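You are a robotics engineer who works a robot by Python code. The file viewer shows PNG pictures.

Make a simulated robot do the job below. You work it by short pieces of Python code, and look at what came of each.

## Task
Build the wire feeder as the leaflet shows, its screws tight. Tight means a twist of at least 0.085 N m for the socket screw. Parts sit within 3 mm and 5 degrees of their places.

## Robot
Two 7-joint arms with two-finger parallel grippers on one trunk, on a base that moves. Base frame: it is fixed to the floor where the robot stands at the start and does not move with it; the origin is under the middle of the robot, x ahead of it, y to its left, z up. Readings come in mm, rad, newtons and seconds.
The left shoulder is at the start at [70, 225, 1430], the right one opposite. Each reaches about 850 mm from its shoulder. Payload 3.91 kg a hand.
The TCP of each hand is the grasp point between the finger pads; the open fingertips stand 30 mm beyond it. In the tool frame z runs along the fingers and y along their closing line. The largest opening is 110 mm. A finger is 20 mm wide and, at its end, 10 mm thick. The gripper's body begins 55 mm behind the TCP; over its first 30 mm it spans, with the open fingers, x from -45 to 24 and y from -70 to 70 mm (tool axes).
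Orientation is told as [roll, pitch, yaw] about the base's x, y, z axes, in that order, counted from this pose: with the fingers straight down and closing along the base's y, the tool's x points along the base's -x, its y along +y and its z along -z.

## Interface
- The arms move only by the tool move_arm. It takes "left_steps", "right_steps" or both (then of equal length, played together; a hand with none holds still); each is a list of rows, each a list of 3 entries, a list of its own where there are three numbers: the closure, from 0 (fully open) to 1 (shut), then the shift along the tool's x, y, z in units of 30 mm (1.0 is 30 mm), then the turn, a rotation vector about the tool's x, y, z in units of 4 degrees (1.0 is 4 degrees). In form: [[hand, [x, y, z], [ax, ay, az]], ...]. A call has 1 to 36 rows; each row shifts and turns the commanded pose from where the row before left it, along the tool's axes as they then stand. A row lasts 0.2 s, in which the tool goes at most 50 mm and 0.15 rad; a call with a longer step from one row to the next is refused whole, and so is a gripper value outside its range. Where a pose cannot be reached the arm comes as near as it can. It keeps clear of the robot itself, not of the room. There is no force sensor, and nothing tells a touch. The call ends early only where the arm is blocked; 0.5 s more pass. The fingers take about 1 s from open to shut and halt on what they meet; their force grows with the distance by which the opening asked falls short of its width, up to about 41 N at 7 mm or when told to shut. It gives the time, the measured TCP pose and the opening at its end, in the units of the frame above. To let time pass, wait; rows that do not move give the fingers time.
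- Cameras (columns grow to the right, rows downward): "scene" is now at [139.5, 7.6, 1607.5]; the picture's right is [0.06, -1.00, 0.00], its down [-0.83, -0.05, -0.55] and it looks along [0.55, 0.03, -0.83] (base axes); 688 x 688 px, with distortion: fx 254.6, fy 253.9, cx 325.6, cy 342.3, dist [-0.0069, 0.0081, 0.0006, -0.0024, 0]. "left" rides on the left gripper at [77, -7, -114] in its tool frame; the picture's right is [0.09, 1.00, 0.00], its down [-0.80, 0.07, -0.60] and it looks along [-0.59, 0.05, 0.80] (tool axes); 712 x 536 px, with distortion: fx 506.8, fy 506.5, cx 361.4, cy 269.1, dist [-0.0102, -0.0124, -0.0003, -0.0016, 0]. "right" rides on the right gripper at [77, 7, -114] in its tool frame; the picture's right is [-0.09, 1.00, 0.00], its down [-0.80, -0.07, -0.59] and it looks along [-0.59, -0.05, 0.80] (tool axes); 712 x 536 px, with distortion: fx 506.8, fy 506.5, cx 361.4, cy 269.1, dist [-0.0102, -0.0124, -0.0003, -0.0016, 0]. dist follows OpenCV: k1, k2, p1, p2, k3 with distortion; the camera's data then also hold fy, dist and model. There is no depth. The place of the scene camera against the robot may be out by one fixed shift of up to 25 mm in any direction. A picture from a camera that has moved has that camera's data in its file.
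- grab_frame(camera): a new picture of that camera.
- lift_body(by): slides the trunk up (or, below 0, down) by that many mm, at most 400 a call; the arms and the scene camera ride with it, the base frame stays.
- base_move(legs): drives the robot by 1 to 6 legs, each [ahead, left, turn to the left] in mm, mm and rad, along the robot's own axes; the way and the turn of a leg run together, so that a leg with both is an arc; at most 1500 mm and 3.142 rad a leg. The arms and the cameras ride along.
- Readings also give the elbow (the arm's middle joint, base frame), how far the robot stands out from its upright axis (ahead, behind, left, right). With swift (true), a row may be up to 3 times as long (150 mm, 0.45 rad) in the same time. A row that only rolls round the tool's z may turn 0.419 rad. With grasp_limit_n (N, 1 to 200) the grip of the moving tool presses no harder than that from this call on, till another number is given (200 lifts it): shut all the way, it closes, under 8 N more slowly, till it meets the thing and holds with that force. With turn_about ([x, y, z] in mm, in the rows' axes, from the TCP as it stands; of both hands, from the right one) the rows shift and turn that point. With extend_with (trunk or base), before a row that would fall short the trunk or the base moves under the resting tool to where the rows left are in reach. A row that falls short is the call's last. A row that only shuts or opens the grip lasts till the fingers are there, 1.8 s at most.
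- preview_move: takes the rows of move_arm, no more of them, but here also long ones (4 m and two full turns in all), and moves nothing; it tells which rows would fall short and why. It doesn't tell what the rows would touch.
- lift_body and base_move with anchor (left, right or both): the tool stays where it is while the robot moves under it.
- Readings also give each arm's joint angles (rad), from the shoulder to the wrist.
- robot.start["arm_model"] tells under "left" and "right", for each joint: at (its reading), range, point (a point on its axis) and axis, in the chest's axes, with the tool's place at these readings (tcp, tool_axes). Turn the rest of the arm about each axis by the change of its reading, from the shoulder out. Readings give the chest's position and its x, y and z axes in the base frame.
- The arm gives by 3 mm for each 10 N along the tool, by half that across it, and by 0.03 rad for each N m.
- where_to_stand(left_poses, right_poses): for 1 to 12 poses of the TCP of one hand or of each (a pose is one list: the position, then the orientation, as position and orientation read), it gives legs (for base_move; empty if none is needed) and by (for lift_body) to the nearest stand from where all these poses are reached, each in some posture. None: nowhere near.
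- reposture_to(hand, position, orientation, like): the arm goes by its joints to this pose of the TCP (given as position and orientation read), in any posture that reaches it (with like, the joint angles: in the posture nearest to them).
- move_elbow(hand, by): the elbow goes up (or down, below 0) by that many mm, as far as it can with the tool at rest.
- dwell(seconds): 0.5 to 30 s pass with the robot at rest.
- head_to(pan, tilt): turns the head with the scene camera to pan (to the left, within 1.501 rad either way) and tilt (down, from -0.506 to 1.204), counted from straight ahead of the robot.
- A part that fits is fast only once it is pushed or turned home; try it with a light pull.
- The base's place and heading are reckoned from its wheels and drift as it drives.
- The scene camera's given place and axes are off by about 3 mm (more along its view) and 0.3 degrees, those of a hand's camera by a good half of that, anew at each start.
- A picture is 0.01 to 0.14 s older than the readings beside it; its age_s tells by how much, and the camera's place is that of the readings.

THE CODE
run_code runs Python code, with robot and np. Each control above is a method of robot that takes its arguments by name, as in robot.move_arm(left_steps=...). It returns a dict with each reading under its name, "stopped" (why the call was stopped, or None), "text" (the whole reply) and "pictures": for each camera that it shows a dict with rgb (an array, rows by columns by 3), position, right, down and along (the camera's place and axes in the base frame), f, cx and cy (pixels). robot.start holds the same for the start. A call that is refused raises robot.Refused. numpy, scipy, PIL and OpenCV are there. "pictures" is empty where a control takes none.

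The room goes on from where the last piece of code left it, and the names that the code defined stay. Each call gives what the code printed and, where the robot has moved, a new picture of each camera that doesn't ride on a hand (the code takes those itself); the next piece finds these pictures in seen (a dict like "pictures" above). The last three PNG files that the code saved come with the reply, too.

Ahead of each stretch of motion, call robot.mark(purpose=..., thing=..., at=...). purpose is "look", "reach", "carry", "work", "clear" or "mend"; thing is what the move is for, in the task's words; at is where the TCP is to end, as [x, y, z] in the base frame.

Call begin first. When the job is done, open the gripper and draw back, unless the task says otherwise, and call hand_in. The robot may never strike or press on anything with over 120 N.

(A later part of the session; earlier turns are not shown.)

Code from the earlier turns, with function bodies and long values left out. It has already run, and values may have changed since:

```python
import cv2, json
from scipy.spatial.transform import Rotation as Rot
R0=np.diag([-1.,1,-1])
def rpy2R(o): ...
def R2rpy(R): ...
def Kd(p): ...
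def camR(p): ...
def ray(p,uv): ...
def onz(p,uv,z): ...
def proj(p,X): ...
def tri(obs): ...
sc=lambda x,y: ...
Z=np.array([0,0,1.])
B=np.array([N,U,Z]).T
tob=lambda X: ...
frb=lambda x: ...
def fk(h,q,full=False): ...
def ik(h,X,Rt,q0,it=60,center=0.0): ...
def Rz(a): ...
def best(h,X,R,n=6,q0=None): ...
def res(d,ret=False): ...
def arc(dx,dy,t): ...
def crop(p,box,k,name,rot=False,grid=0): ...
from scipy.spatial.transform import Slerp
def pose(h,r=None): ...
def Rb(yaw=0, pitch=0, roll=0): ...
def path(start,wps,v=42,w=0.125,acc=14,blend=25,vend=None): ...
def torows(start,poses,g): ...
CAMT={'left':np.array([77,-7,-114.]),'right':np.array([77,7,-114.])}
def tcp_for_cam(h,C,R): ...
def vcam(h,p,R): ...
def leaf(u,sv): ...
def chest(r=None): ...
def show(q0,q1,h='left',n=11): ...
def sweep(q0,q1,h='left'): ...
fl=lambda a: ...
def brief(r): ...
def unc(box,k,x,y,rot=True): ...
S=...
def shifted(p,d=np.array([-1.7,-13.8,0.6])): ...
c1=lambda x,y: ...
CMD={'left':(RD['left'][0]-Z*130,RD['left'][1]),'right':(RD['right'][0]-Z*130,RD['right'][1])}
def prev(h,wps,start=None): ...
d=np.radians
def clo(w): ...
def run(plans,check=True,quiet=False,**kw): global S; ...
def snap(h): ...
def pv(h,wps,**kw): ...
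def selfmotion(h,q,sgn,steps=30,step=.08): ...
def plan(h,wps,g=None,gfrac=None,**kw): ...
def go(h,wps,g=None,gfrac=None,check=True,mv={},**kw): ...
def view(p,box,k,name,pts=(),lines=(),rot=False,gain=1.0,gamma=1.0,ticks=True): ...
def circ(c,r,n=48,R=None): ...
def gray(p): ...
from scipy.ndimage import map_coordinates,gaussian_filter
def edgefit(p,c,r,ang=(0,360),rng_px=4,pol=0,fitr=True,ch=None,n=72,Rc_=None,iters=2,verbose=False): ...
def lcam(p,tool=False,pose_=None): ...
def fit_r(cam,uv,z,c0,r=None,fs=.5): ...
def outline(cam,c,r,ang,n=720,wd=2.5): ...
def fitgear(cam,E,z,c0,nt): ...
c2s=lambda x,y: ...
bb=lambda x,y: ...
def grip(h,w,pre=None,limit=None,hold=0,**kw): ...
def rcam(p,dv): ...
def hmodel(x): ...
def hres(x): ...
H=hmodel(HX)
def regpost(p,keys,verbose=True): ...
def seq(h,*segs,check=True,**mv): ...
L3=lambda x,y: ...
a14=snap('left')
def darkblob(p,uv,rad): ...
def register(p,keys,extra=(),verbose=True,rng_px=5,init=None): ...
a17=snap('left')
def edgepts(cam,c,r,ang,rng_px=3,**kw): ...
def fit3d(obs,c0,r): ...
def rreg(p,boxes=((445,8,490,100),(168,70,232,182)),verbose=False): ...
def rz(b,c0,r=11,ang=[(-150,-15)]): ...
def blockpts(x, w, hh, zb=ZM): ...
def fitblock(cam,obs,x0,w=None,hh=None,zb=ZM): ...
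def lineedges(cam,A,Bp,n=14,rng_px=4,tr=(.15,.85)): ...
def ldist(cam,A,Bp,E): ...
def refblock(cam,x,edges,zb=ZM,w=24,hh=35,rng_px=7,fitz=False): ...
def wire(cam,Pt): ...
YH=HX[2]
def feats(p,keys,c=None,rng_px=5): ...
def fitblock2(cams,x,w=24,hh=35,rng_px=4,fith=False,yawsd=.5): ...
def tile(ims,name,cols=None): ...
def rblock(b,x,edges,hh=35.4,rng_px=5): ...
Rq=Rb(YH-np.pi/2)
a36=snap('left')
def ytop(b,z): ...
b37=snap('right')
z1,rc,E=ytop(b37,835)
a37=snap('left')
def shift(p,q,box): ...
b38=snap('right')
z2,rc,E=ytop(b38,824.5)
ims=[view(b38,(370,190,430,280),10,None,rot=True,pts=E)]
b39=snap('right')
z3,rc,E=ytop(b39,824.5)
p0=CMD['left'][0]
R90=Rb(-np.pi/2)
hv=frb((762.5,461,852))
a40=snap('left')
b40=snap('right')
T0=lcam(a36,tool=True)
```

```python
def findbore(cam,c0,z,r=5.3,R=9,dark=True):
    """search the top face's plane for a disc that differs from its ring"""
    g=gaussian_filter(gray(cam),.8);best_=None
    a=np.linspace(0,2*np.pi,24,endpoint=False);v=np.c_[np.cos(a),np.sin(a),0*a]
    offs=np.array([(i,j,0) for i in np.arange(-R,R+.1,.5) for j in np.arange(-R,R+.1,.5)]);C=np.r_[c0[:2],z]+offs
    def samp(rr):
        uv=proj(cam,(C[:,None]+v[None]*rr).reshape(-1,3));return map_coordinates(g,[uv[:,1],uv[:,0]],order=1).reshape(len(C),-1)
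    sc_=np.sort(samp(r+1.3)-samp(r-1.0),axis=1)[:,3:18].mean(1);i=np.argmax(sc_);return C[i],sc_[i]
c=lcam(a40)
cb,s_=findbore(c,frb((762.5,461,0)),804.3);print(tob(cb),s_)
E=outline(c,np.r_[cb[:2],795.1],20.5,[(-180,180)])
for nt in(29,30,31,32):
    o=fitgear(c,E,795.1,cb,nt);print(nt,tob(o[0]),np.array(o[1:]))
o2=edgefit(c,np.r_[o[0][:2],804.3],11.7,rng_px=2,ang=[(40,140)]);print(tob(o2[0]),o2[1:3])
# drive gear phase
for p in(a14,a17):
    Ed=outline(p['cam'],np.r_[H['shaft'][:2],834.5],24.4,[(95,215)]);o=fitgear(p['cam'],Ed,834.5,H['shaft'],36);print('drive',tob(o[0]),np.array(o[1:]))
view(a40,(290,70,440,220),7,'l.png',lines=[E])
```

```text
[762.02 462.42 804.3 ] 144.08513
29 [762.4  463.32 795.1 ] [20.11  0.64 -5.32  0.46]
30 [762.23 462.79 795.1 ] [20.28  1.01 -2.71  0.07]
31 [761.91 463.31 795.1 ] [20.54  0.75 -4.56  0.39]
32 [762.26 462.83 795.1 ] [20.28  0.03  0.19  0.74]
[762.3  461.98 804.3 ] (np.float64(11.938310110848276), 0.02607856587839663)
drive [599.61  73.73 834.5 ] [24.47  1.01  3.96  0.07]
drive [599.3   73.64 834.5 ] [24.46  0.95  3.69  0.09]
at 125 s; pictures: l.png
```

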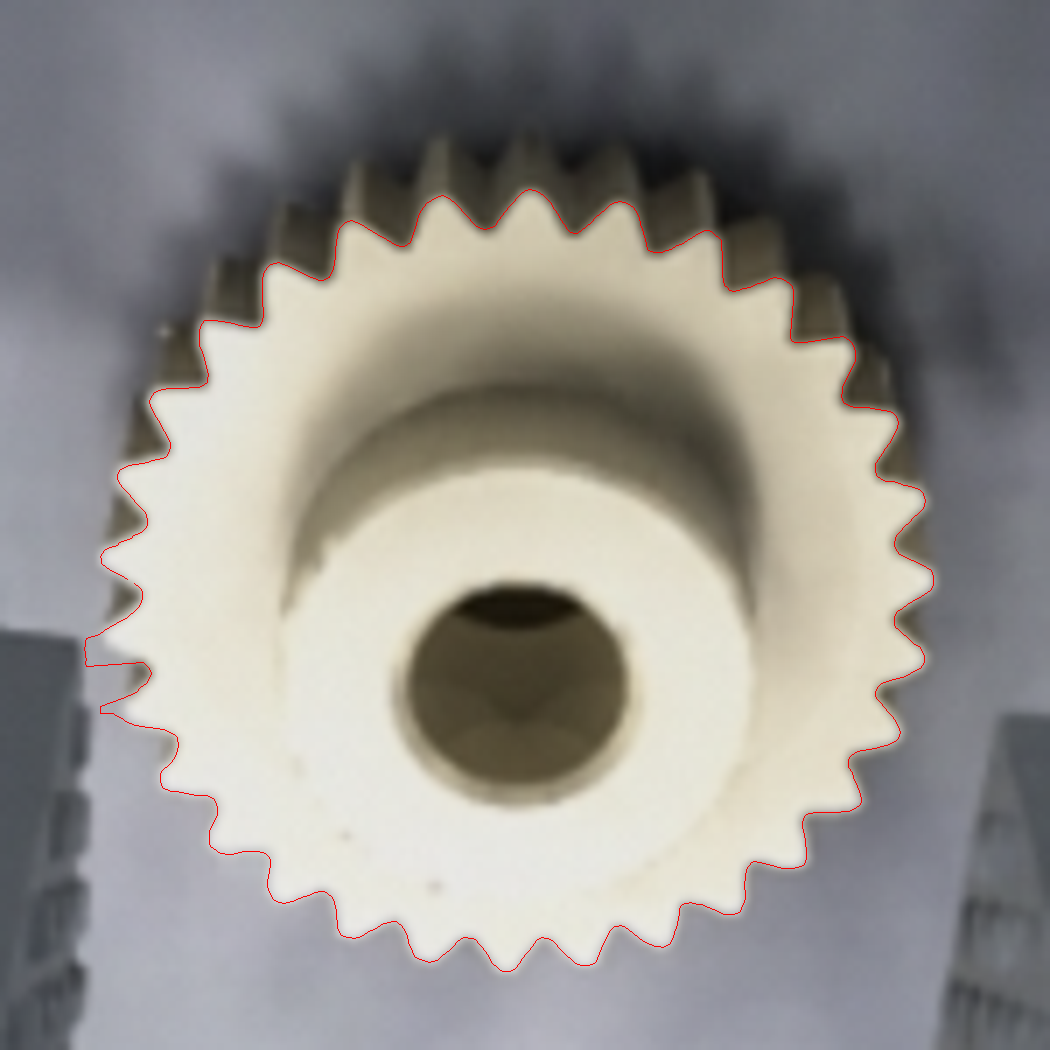

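```python
def yawof(R): return np.degrees(Rot.from_matrix(B.T@R@R0).as_euler('xyz')[2])
def meshphase(phA,nA,cA,cB,nB=30):
    dv=tob(cB-cA);al=np.degrees(np.arctan2(dv[1],dv[0]));a=(al-phA)*nA/360
    return al+180-(0.5-a)*360/nB
def wrap(x,per): return (x+per/2)%per-per/2
def pick_gear(c0,name):
    a=snap('left');c=lcam(a);t,R=CMD['left']
    cb,s_=findbore(c,c0,805);assert s_>40,s_
    E=outline(c,np.r_[cb[:2],795.1],20.3,[(-180,180)]);o=fitgear(c,E,795.1,cb,30);print(' gear at',tob(o[0]),np.array(o[1:]))
    assert abs(o[1]-20.3)<.4 and o[2]>.8
    g_=np.r_[o[0][:2],826.8]
    robot.mark(purpose='reach',thing=name,at=fl(g_))
    seq('left',('m',[(g_+Z*14,R),(g_,R)],dict(v=12,acc=7,vend=4,blend=4)),('g',0));assert 21<S['left_width']<26
    a=snap('left');c=lcam(a);y=yawof(R)
    E=outline(c,g_-Z*31.7,20.3,[(y+180-50,y+180+50),(y-28,y+28)]);o=fitgear(c,E,795.1,g_,30)
    gt=R.T@(o[0]-g_);print(' in hand',gt,np.array(o[1:]));assert abs(o[1]-20.3)<.5 and o[2]>.8
    return gt,o[3]-y,a
def carry_gear(key,gt,pht,want,name,y0=-90,bias=(1.0,.9,0)):
    y=y0+wrap(want-pht-y0,12);R=Rb(d(y));p0,Rs=CMD['left']
    tg=np.r_[H[key][:2],867+4+10]-R@gt+frb(bias)
    robot.mark(purpose='carry',thing=name,at=fl(tg-Z*46.5))
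    mid=(p0+tg)/2;mid[2]=935;dv=p0-tg;dv[2]=0;dv/=np.linalg.norm(dv)
    seq('left',('m',[(p0+Z*50,Rs),(mid,Slerp([0,1],Rot.from_matrix([Rs,R]))(.6).as_matrix()),(tg+dv*35+Z*22,R),(tg+Z*10,R),(tg,R)],dict(blend=22,vend=5)))
    return snap('left'),snap('right')
PH={'shaft':3.7}
gt,pht,ap=pick_gear(frb((762.3,462.8,0)),'first cream gear')
want=meshphase(PH['shaft'],36,H['shaft'],H['FL']);print('want',wrap(want,12))
a41,b41=carry_gear('FL',gt,pht,want,'first cream gear')
view(a41,(60,0,660,340),3,'l.png',pts=proj(lcam(a41),[H[k] for k in H]))
```

```text
cam 69 left vs cmd (bench) [ 2.16 -0.89  0.7 ] [-0.21  0.17  0.26]
 gear at [762.23 462.79 795.1 ] [20.27  1.01 -2.72  0.07]
left n 5 t 126.9 cmd [762.23 462.79 826.8 ] err [ 1.12 -1.38 -0.2 ] [-0.06  0.17  0.22] w 22.3 q [ 1.31  1.44 -2.    1.49 -0.89  0.02  0.62] cz 1296.0
 cam 70 left vs cmd (bench) [ 1.07 -2.4  -0.5 ] [-0.15  0.3   0.18]
 in hand [ 0.16 -0.05 31.7 ] [20.5   1.01 -2.55  0.08]
want -3.204034403840467
left n 16 t 131.2 cmd [599.51 119.12 912.7 ] err [ 2.02 -0.1   0.1 ] [ 0.06  0.06 -0.04] w 22.3 q [ 1.46  0.74 -1.85  1.98 -1.27 -0.22  1.75] cz 1296.5
 cam 71 left vs cmd (bench) [ 1.02 -1.32  0.7 ] [-0.06  0.1  -0.04]
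 cam 72 right vs cmd (bench) [ 0.11 -0.25 -0.6 ] [ 0.11  0.23 -0.29]
at 131 s; pictures: scene, l.png
```

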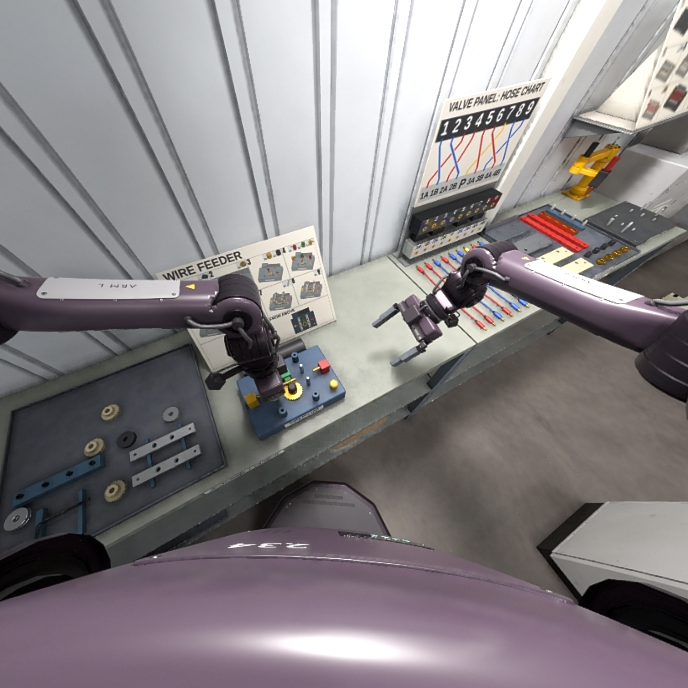

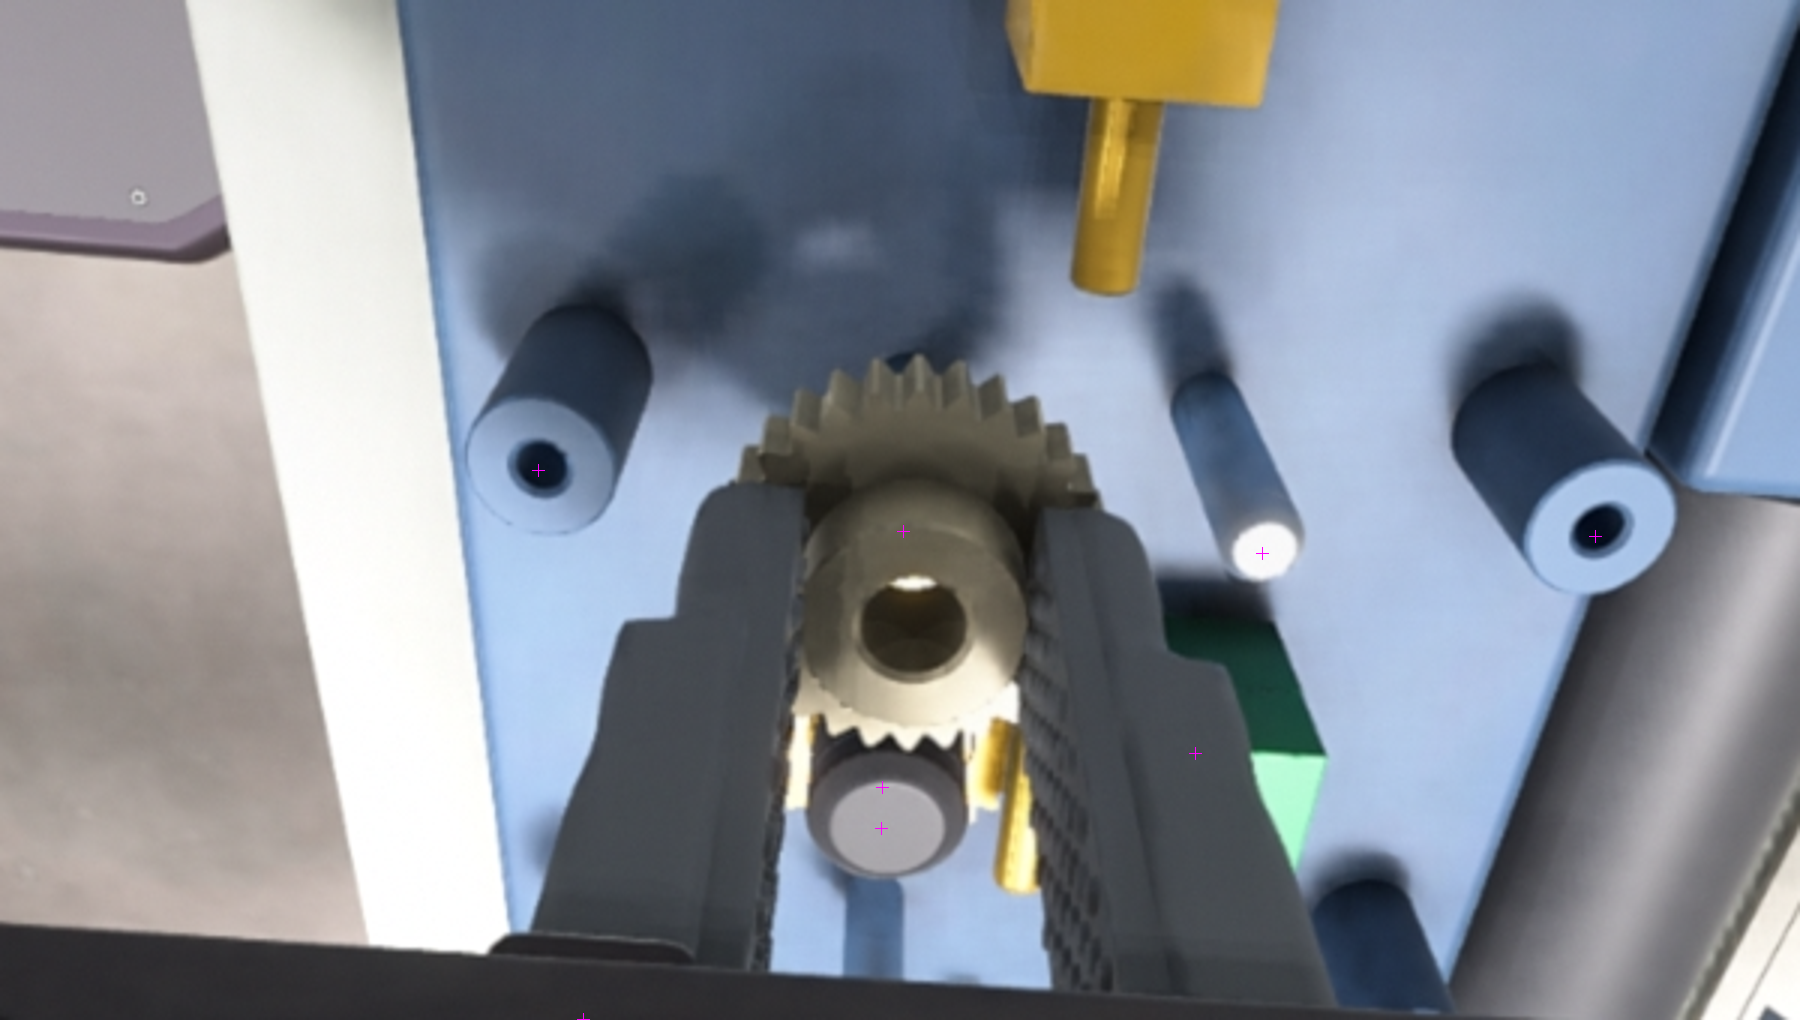

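```python
def lower_on(a,key,gt,zbot,keys,thick=10,v=10,init=None,dyaw=0):
    ta,Ra=register(a,keys,init=frb((-.5,-.5,0)) if init is None else init)
    cur=ta+Ra@gt;dv=H[key]-cur;dv[2]=0;print('  correct',tob(dv),'bottom now',cur[2]-thick)
    assert np.linalg.norm(dv)<4
    p0,R=CMD['left'];R=Rz(d(dyaw))@R;p0=p0+dv;dz=cur[2]-thick-zbot
    go('left',[(p0-Z*1.5,R),(p0-Z*dz,R)],v=v,acc=4,vend=3,blend=1)
    return ta-a['cmd'][0]
gt2=gt+[.25,0,-.5]
of=lower_on(a41,'FL',gt2,831.5,['pFL','pBL','BL','bcap'])
a42=snap('left');b42=snap('right');ta,Ra=register(a42,['pFL','pBL','BL'],init=of);print(tob(ta+Ra@gt2))
tile([view(a42,(290,100,440,290),6,None,gamma=.7),view(b42,(370,170,460,260),10,None,rot=True)],'l.png')
```

```text
reg 71 offset [-0.34 -0.35 -0.27] rot [-0.01 -0.05 -0.27] res [ 0.04 -0.12 -0.09  0.69  1.   -0.77 -0.84 -0.07]
  correct [-0.69 -0.8   0.  ] bottom now 871.233994576606
left n 7 t 132.9 cmd [598.82 118.32 872.97] err [0.59 0.4  0.43] [ 0.06  0.06 -0.04] w 22.3 q [ 1.39  0.7  -1.91  1.9  -1.17 -0.28  1.69] cz 1298.5
 cam 73 left vs cmd (bench) [ 1.99 -0.11  0.73] [-0.1   0.12  0.08]
 cam 74 right vs cmd (bench) [ 0.05 -0.38 -0.7 ] [ 0.11  0.22 -0.29]
  reg 73 offset [-0.32  0.56 -0.09] rot [-0.   -0.12 -0.21] res [-0.04 -0.2   0.13  1.   -0.08 -1.42]
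[598.52 119.3  841.67]
at 133 s; pictures: scene, l.png
```

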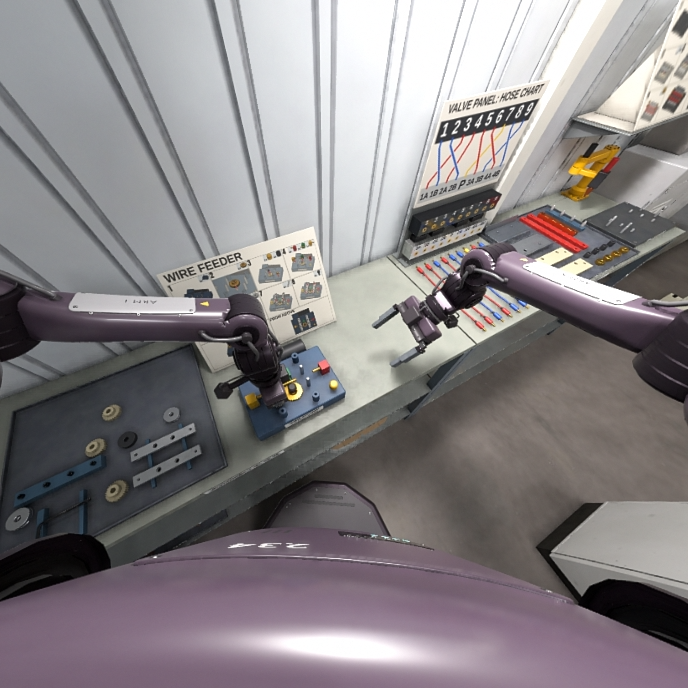

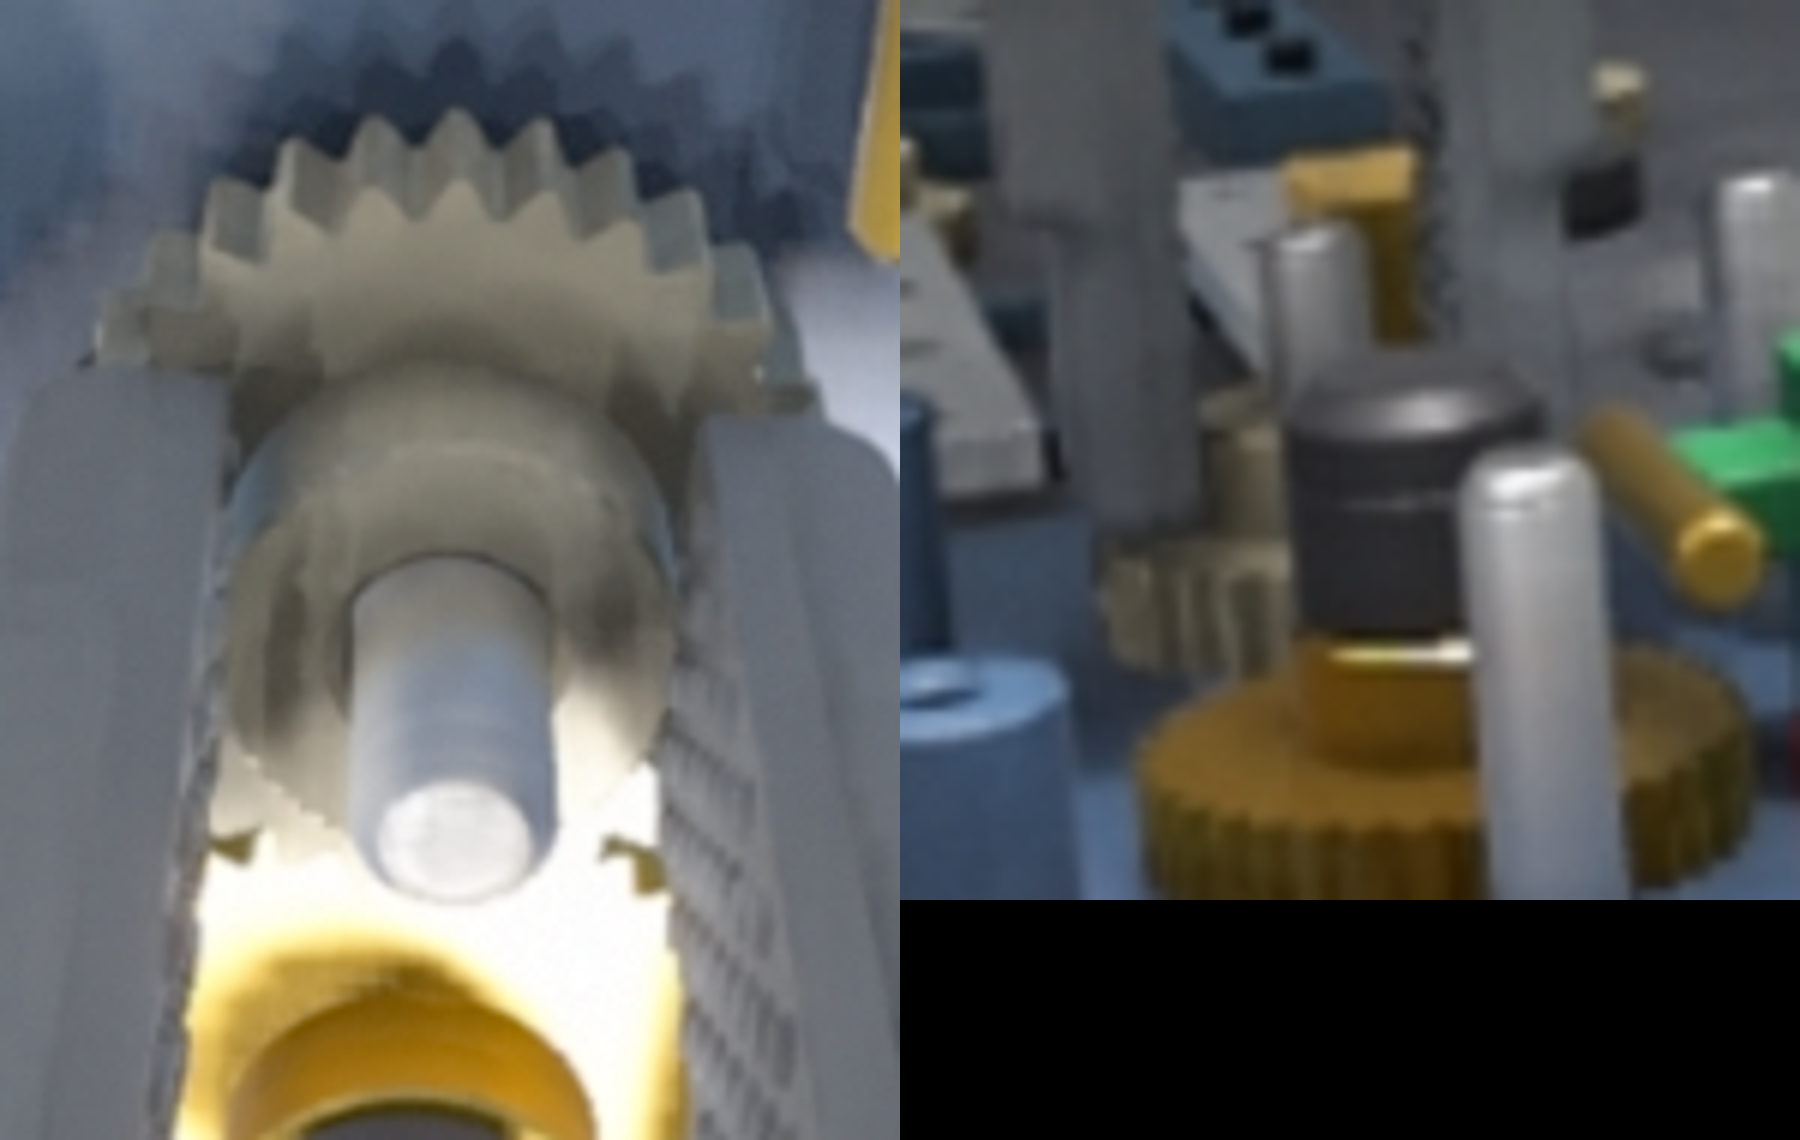

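```python
def set_and_leave(dz,wopen,name,nxt,Rn_,nname,wnext=38,up=62,zt=935):
    p0,R=CMD['left'];p1=p0-Z*dz
    seq('left',('m',[(p1,R)],dict(v=5,acc=4,vend=2)),('g',wopen))
    a=snap('left')
    robot.mark(purpose='reach',thing=nname,at=fl(nxt-Z*25))
    mid=(p1+nxt)/2;mid[2]=zt;dv=p1-nxt;dv[2]=0;dv/=np.linalg.norm(dv)
    seq('left',('m',[(p1+Z*up,R),(mid,Slerp([0,1],Rot.from_matrix([R,Rn_]))(.5).as_matrix()),(nxt+dv*30+Z*32,Rn_),(nxt,Rn_)],dict(blend=22),(wnext,.35)))
    return a
g1e=onz(lcam(a40),L3(1085,-40),795.1);print(tob(g1e))
PH['FL']=wrap(want,12)
a43=set_and_leave(7.5,31,'first cream gear',frb((784,524,852)),R90,'second cream gear')
ta,Ra=register(a43,['pFL','pBL','BL'],init=of)
E=outline(a43['cam'],np.r_[H['FL'][:2],834.5],20.3,[(35,145)]);o=fitgear(a43['cam'],E,834.5,H['FL'],30);print('FL gear',tob(o[0]),np.array(o[1:]))
a44=snap('left');b44=snap('right')
tile([view(a43,(280,100,450,290),5,None,gamma=.7),view(a44,(260,40,470,230),5,None)],'l.png')
view(b44,(340,150,480,260),10,'r.png',rot=True)
```

```text
[786.26 518.99 795.1 ]
left n 4 t 134.2 cmd [598.82 118.32 865.47] err [0.37 0.43 0.43] [ 0.17  0.17 -0.04] w 31.4 q [ 1.37  0.69 -1.92  1.88 -1.16 -0.29  1.68] cz 1298.4
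 cam 75 left vs cmd (bench) [ 1.36 -0.75  1.23] [-0.18  0.09 -0.02]
left n 16 t 138.6 cmd [784. 524. 852.] err [ 1.23 -0.53 -2.  ] [-0.17 -0.17  0.16] w 38.5 q [ 1.33  1.5  -1.97  1.36 -0.94  0.11  0.45] cz 1298.3
  reg 75 offset [-0.52 -0.12 -0.85] rot [-0.01 -0.12 -0.09] res [ 0.13 -0.16  0.25  0.82 -0.5  -1.92]
FL gear [598.45 118.7  834.5 ] [20.57  0.95 -2.96  0.13]
 cam 76 left vs cmd (bench) [ 0.15  0.21 -2.5 ] [-0.21 -0.1   0.14]
 cam 77 right vs cmd (bench) [ 0.2   0.41 -0.6 ] [ 0.01  0.18 -0.34]
at 139 s; pictures: scene, l.png, r.png
```

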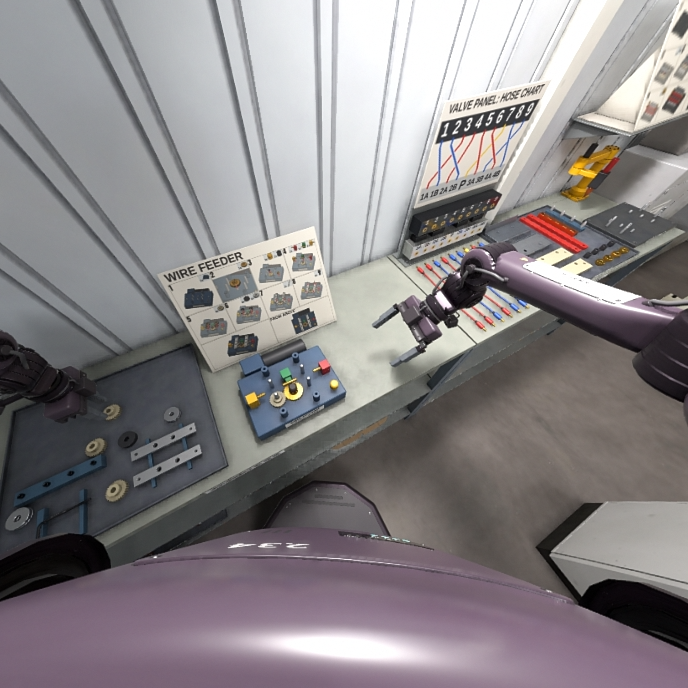

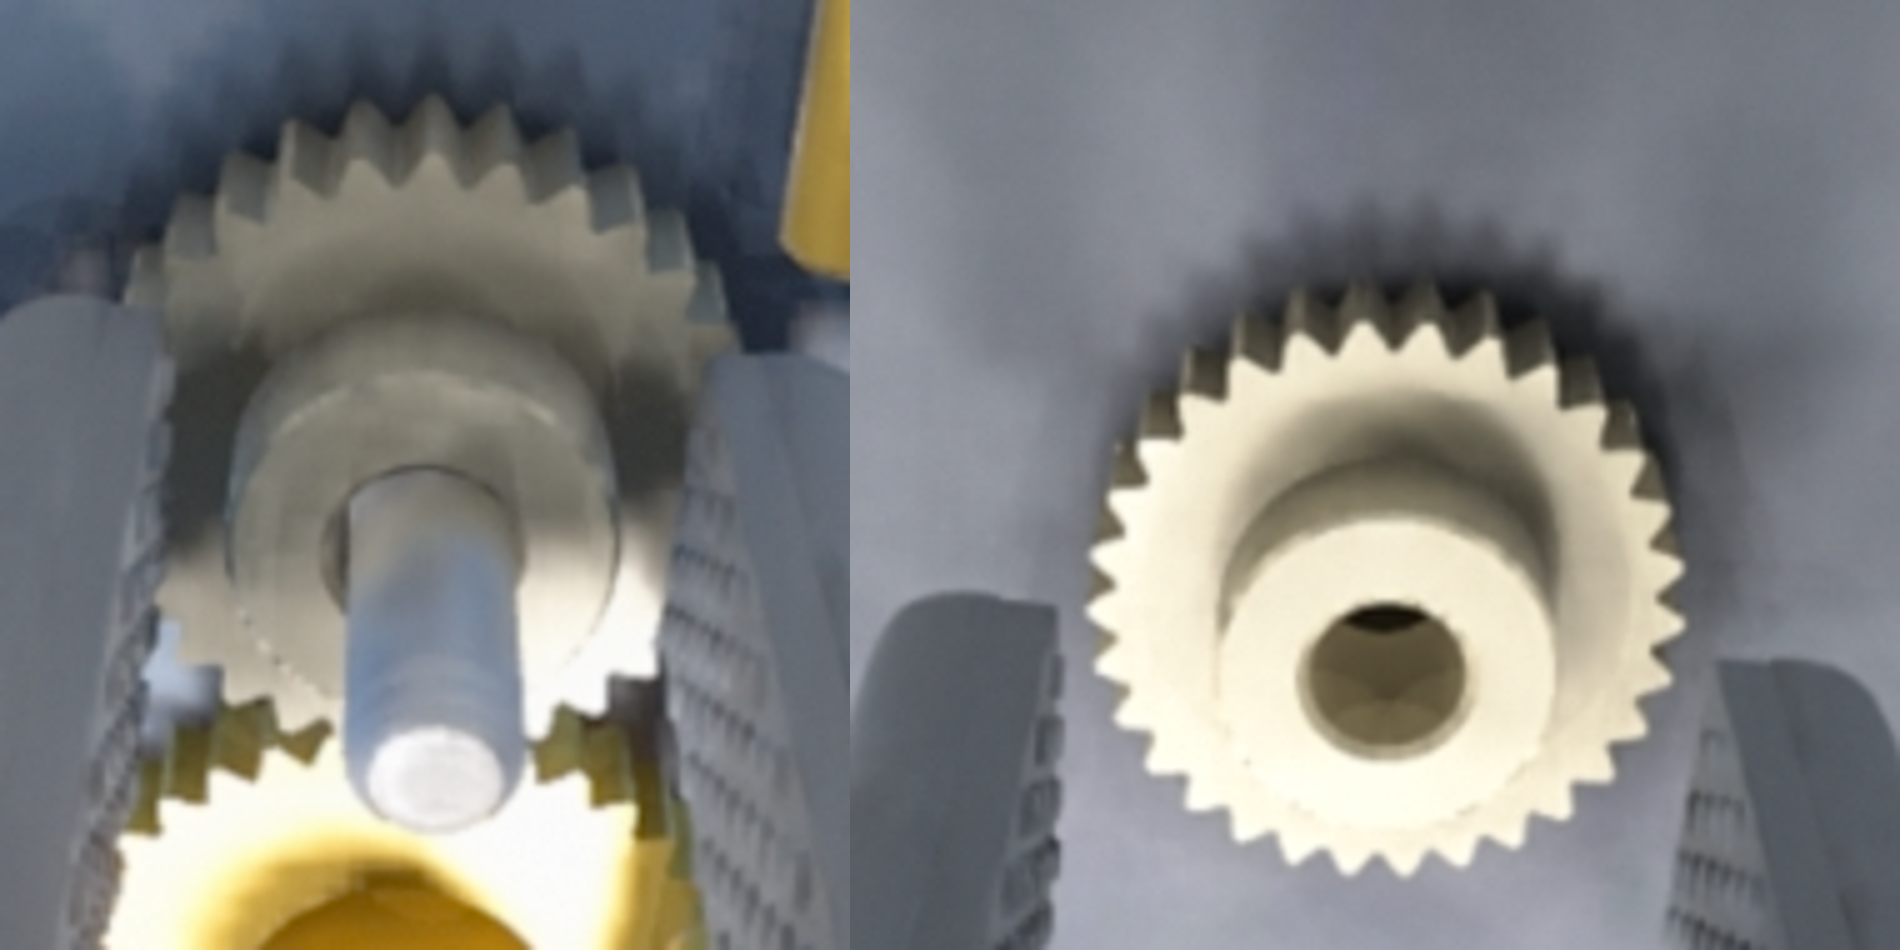

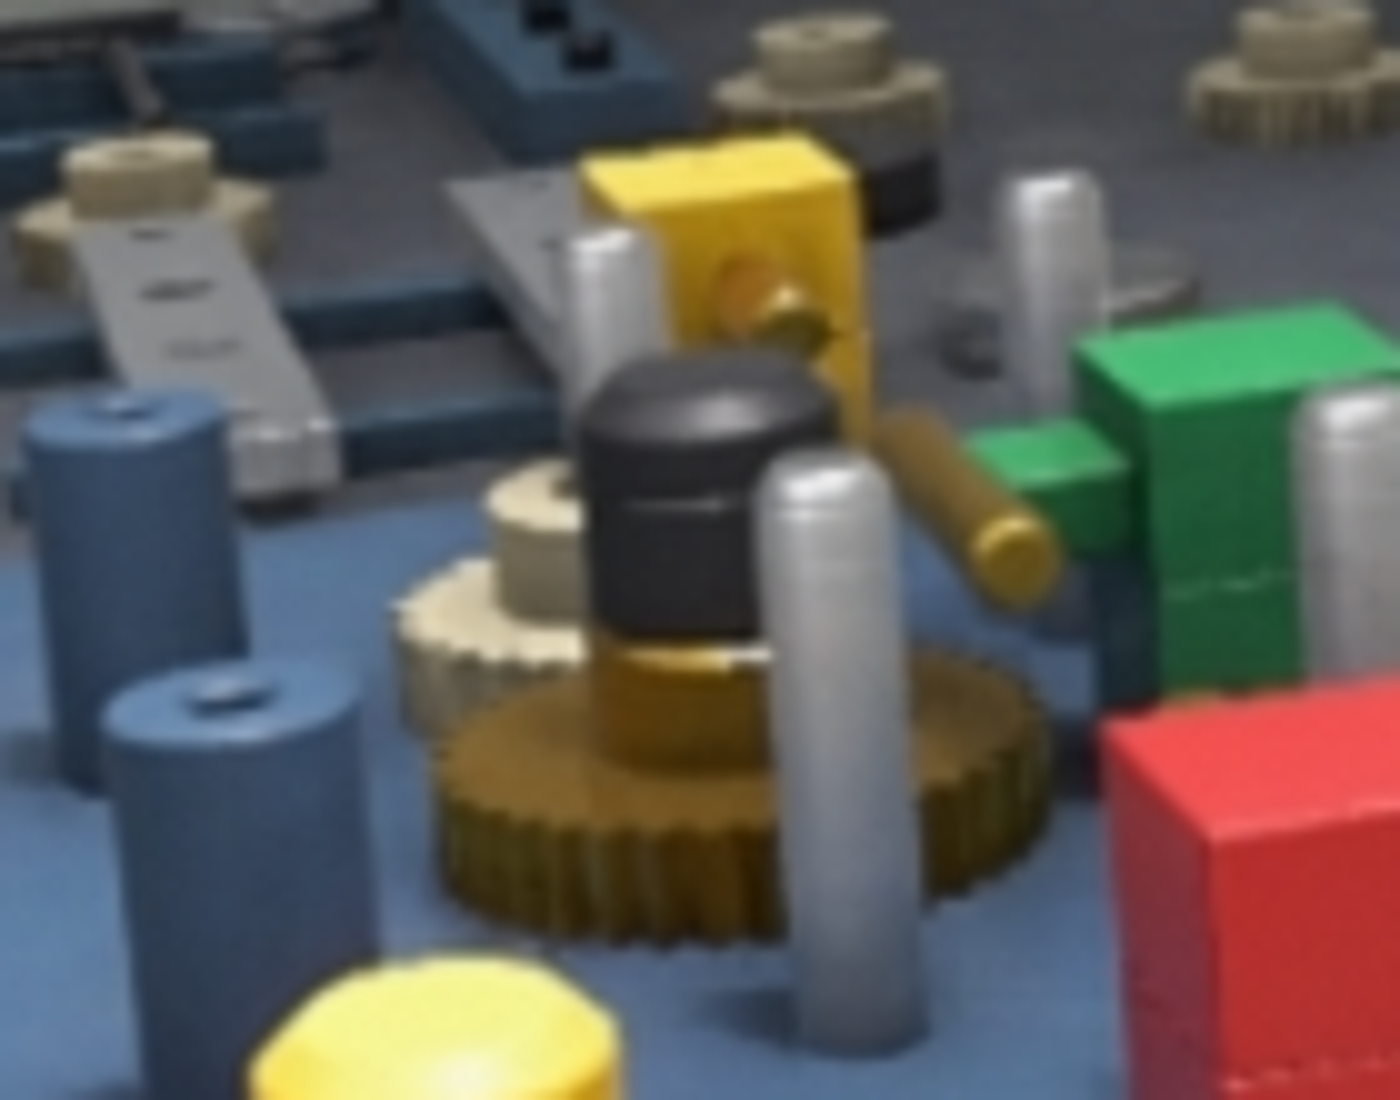

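```python
def zerr(a):
    t,R=a['cmd'];return .5*((a['position']-t-R@CAMT['left'])[2]-.3+(a['tcp'][0]-t)[2])
def pick_gear(c0,name):
    a=snap('left');c=lcam(a);t,R=CMD['left'];ze=.8*zerr(a);zf=795.1-ze
    cb,s_=findbore(c,c0,zf+10);assert s_>40,s_
    E=outline(c,np.r_[cb[:2],zf],20.3,[(-180,180)]);o=fitgear(c,E,zf,cb,30);print(' gear at',tob(o[0]),np.array(o[1:]))
    assert abs(o[1]-20.3)<.4 and o[2]>.8
    g_=o[0]+Z*31.7
    robot.mark(purpose='reach',thing=name,at=fl(g_))
    seq('left',('m',[(g_+Z*14,R),(g_,R)],dict(v=12,acc=7,vend=4,blend=4)),('g',0));assert 21<S['left_width']<26
    a=snap('left');c=lcam(a);y=yawof(R)
    E=outline(c,g_-Z*31.5,20.3,[(y+180-50,y+180+50),(y-28,y+28)]);o=fitgear(c,E,g_[2]-31.5,g_,30)
    gt=R.T@(o[0]-g_);print(' in hand',gt,np.array(o[1:]));assert abs(o[1]-20.3)<.6 and o[2]>.8
    return gt,o[3]-y,a
PH['FL']=-3.0
gt,pht,ap=pick_gear(frb((784,524,0)),'second cream gear')
want=meshphase(PH['shaft'],36,H['shaft'],H['FR']);print('want',wrap(want,12))
a45,b45=carry_gear('FR',gt,pht,want,'second cream gear',bias=(.6,1.0,.3))
view(a45,(60,0,660,340),3,'l.png',pts=proj(lcam(a45),[H[k] for k in H]))
```

```text
cam 78 left vs cmd (bench) [ 0.15  0.21 -2.5 ] [-0.21 -0.1   0.14]
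 gear at [785.01 524.2  797.02] [20.33  1.    3.59  0.06]
left n 5 t 140.4 cmd [785.01 524.2  828.72] err [ 1.61 -0.16 -0.82] [-0.17  0.06  0.05] w 22.4 q [ 1.27  1.45 -1.99  1.31 -0.86  0.14  0.46] cz 1298.3
 cam 79 left vs cmd (bench) [ 1.18 -1.31 -1.22] [-0.26 -0.07  0.2 ]
 in hand [ 0.6  -0.12 31.5 ] [20.25  1.    3.55  0.09]
want -3.2040344038401543
left n 20 t 145.3 cmd [600.12  28.46 912.8 ] err [ 2.32  0.04 -0.3 ] [-0.03  0.29 -0.27] w 22.4 q [ 1.49  0.43 -1.87  1.71 -1.24 -0.12  1.9 ] cz 1301.7
 cam 80 left vs cmd (bench) [ 0.96 -0.42  0.3 ] [-0.17  0.14 -0.22]
 cam 81 right vs cmd (bench) [-0.96 -1.46 -0.7 ] [ 0.03  0.06 -0.22]
at 145 s; pictures: scene, l.png
```

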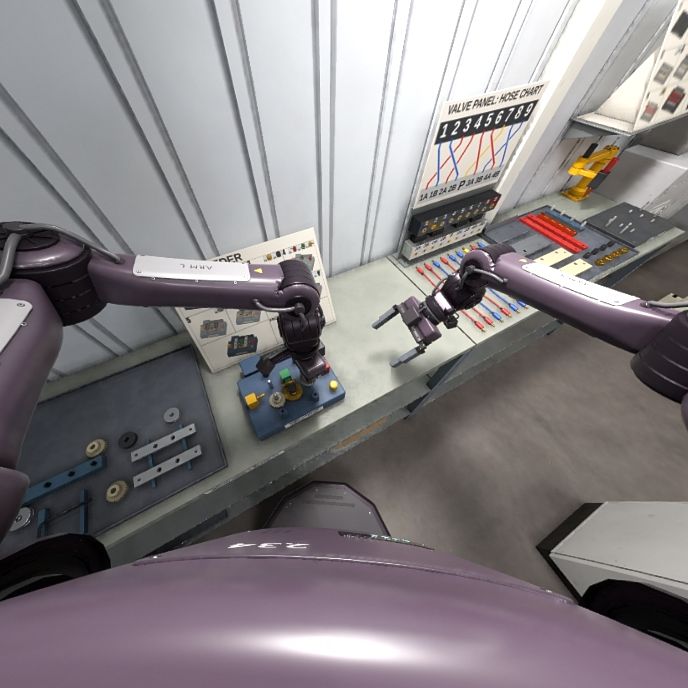

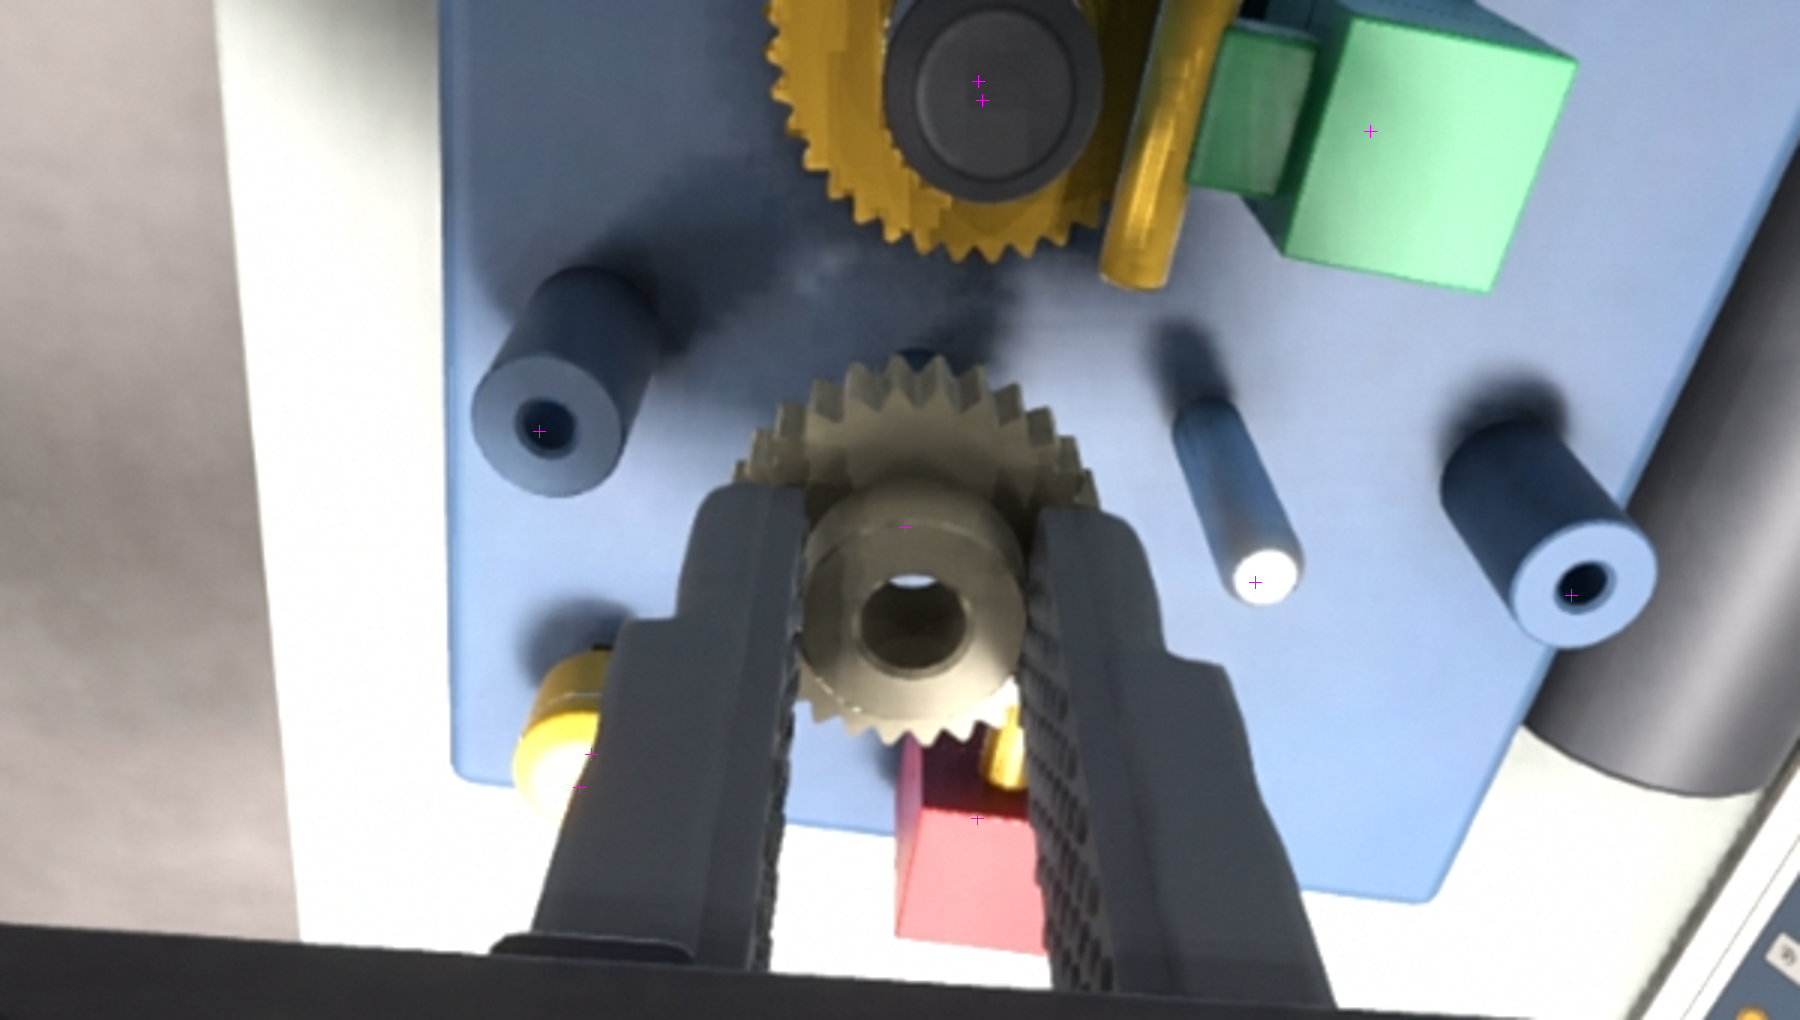

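```python
KR=['pFR','pBR','BR','bcap']
def dphase(a,keys,mate,nA,rA,ang,key,pht,init=frb((-.8,-.7,0))):
    ta,Ra=register(a,keys,init=init,verbose=False)
    E=outline(a['cam'],np.r_[H[mate][:2],834.5],rA,ang);o=fitgear(a['cam'],E,834.5,H[mate],nA);print('  mate',tob(o[0]),np.array(o[1:]))
    assert o[2]>.7
    w_=meshphase(o[3],nA,H[mate],H[key]);dy=wrap(w_-(pht+yawof(Ra)),12);print('  dyaw',dy);return dy,o[3],wrap(w_,12)
dy,PH['shaft'],PH['FR']=dphase(a45,KR,'shaft',36,24.4,[(-170,-70)],'FR',pht)
of=lower_on(a45,'FR',gt,831.5,KR,dyaw=dy,init=frb((-.8,-.7,0)))
a46=snap('left');b46=snap('right');ta,Ra=register(a46,['pFR','pBR','BR'],init=of);ztop=(ta+Ra@gt)[2];print(tob(ta+Ra@gt))
tile([view(a46,(290,70,440,260),5,None,gamma=.7),view(b46,(350,150,450,250),9,None,rot=True)],'l.png')
```

```text
mate [599.47  73.51 834.5 ] [24.36  0.94  3.68  0.06]
  dyaw 0.3065396949955499
  reg 80 offset [-1.09 -0.8  -0.27] rot [-0.04 -0.09 -0.29] res [ 0.33 -0.17 -0.34  1.59  0.87 -0.16 -0.71 -1.01]
  correct [ 0.43 -0.18  0.  ] bottom now 871.0299348326563
left n 7 t 147.1 cmd [600.55  28.28 873.27] err [ 2.07  1.23 -0.17] [-0.02  0.17 -0.  ] w 22.4 q [ 1.41  0.41 -1.91  1.63 -1.18 -0.17  1.85] cz 1301.7
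 cam 82 left vs cmd (bench) [1.93 2.18 0.83] [-0.1   0.2  -0.08]
 cam 83 right vs cmd (bench) [-1.05 -1.5  -0.7 ] [ 0.04  0.05 -0.22]
  reg 82 offset [-0.61  0.52  0.02] rot [-0.01 -0.07 -0.11] res [-0.14 -0.21 -0.    0.8   0.18 -1.44]
[599.8   29.38 841.79]
at 147 s; pictures: scene, l.png
```

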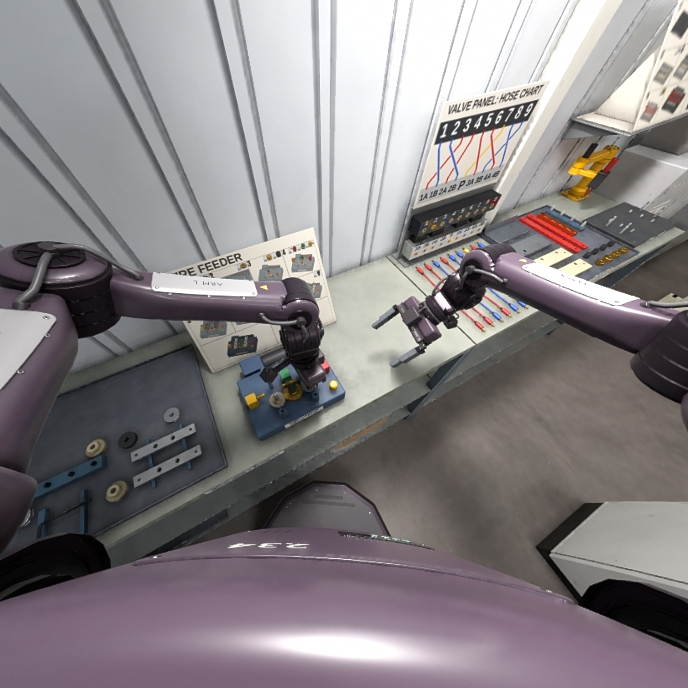

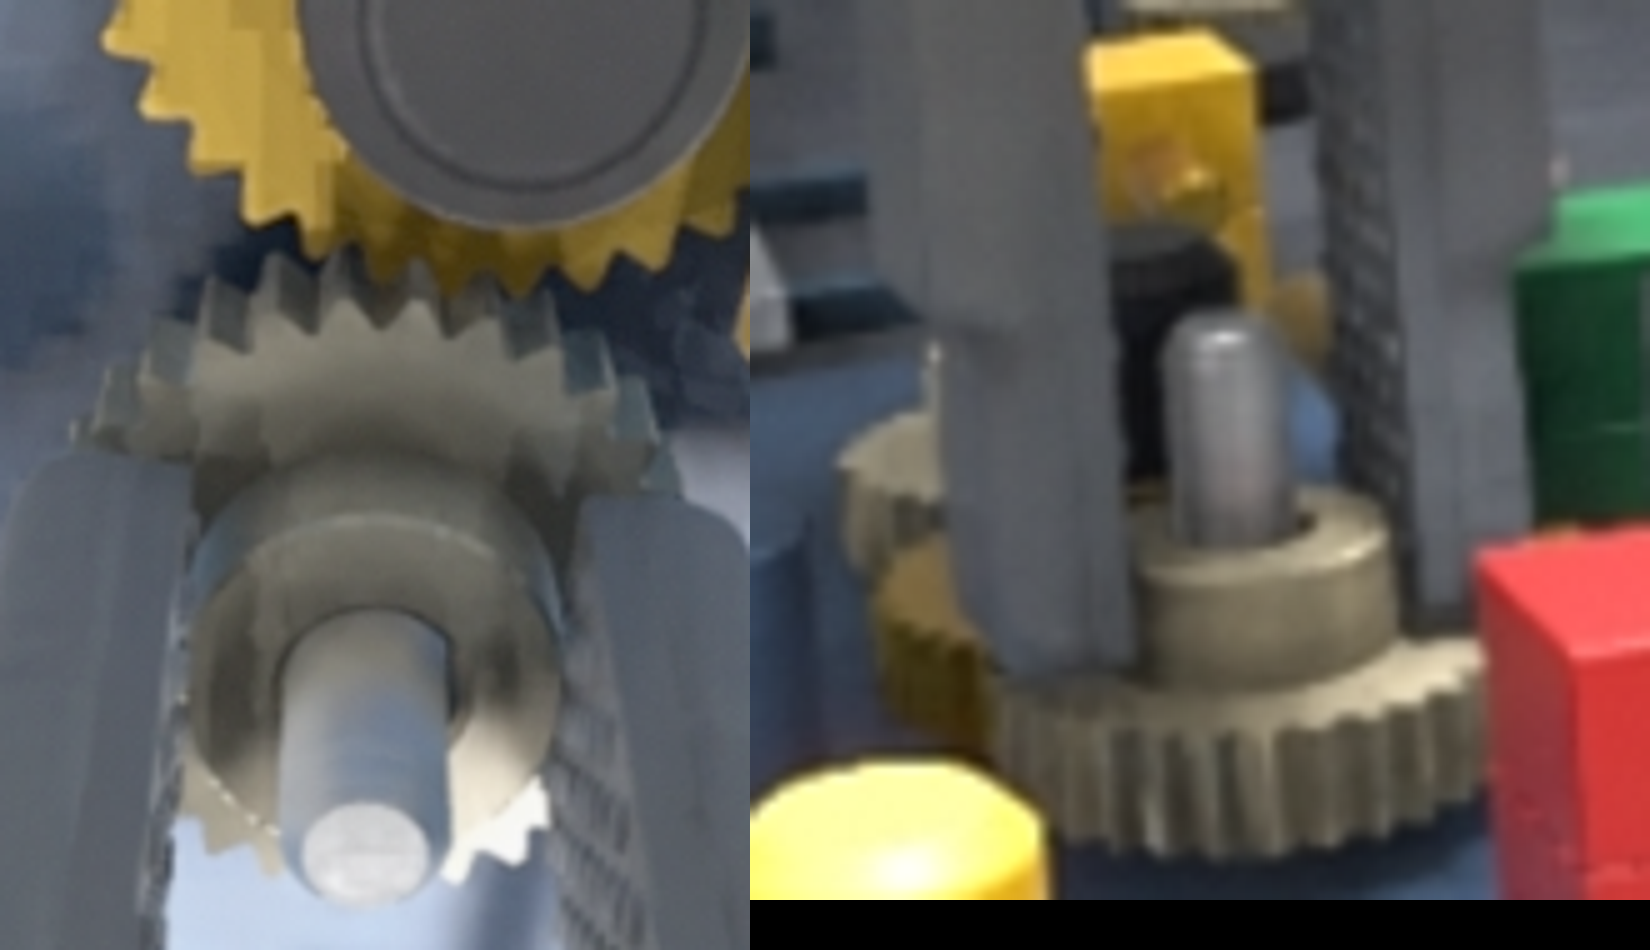

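```python
R20=Rb(d(-25))
a47=set_and_leave(ztop-834.5+.3,31,'second cream gear',frb((705,562,852)),R20,'third cream gear',wnext=36)
ta,Ra=register(a47,['pFR','pBR','BR'],init=of)
E=outline(a47['cam'],np.r_[H['FR'][:2],834.5],20.3,[(35,145),(-125,-105),(-75,-55)]);o=fitgear(a47['cam'],E,834.5,H['FR'],30);print('FR gear',tob(o[0]),np.array(o[1:]),PH)
a48=snap('left');b48=snap('right')
view(a48,(100,0,640,340),3,'l.png')
tile([view(a47,(280,70,450,260),5,None,gamma=.7),view(b48,(340,140,460,250),8,None,rot=True)],'r.png')
```

```text
left n 4 t 148.7 cmd [600.55  28.28 865.68] err [-0.01 -0.75  0.72] [ 0.01 -0.11 -0.23] w 31.6 q [ 1.4   0.4  -1.91  1.61 -1.17 -0.18  1.84] cz 1301.7
 cam 84 left vs cmd (bench) [ 0.97 -0.58  0.72] [-0.18 -0.17 -0.13]
left n 18 t 153.3 cmd [705. 562. 852.] err [-0.02 -0.14  0.1 ] [ 0.02  0.18 -0.32] w 36.6 q [ 1.35  1.76 -2.04  1.6  -0.89  0.02  1.51] cz 1297.9
  reg 84 offset [-0.37 -0.98 -0.23] rot [ 0.09 -0.38 -0.15] res [ 0.44 -0.88  0.41  0.39 -2.2   0.09]
FR gear [599.88  28.05 834.5 ] [20.62  0.81 -3.6   0.31] {'shaft': np.float64(3.683143487118315), 'FL': -3.0, 'FR': np.float64(-3.18380658838214)}
 cam 85 left vs cmd (bench) [ 1.28 -0.47  0.3 ] [-0.09  0.15 -0.25]
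 cam 86 right vs cmd (bench) [-1.47  0.05 -0.8 ] [ 0.1   0.19 -0.28]
at 153 s; pictures: scene, l.png, r.png
```

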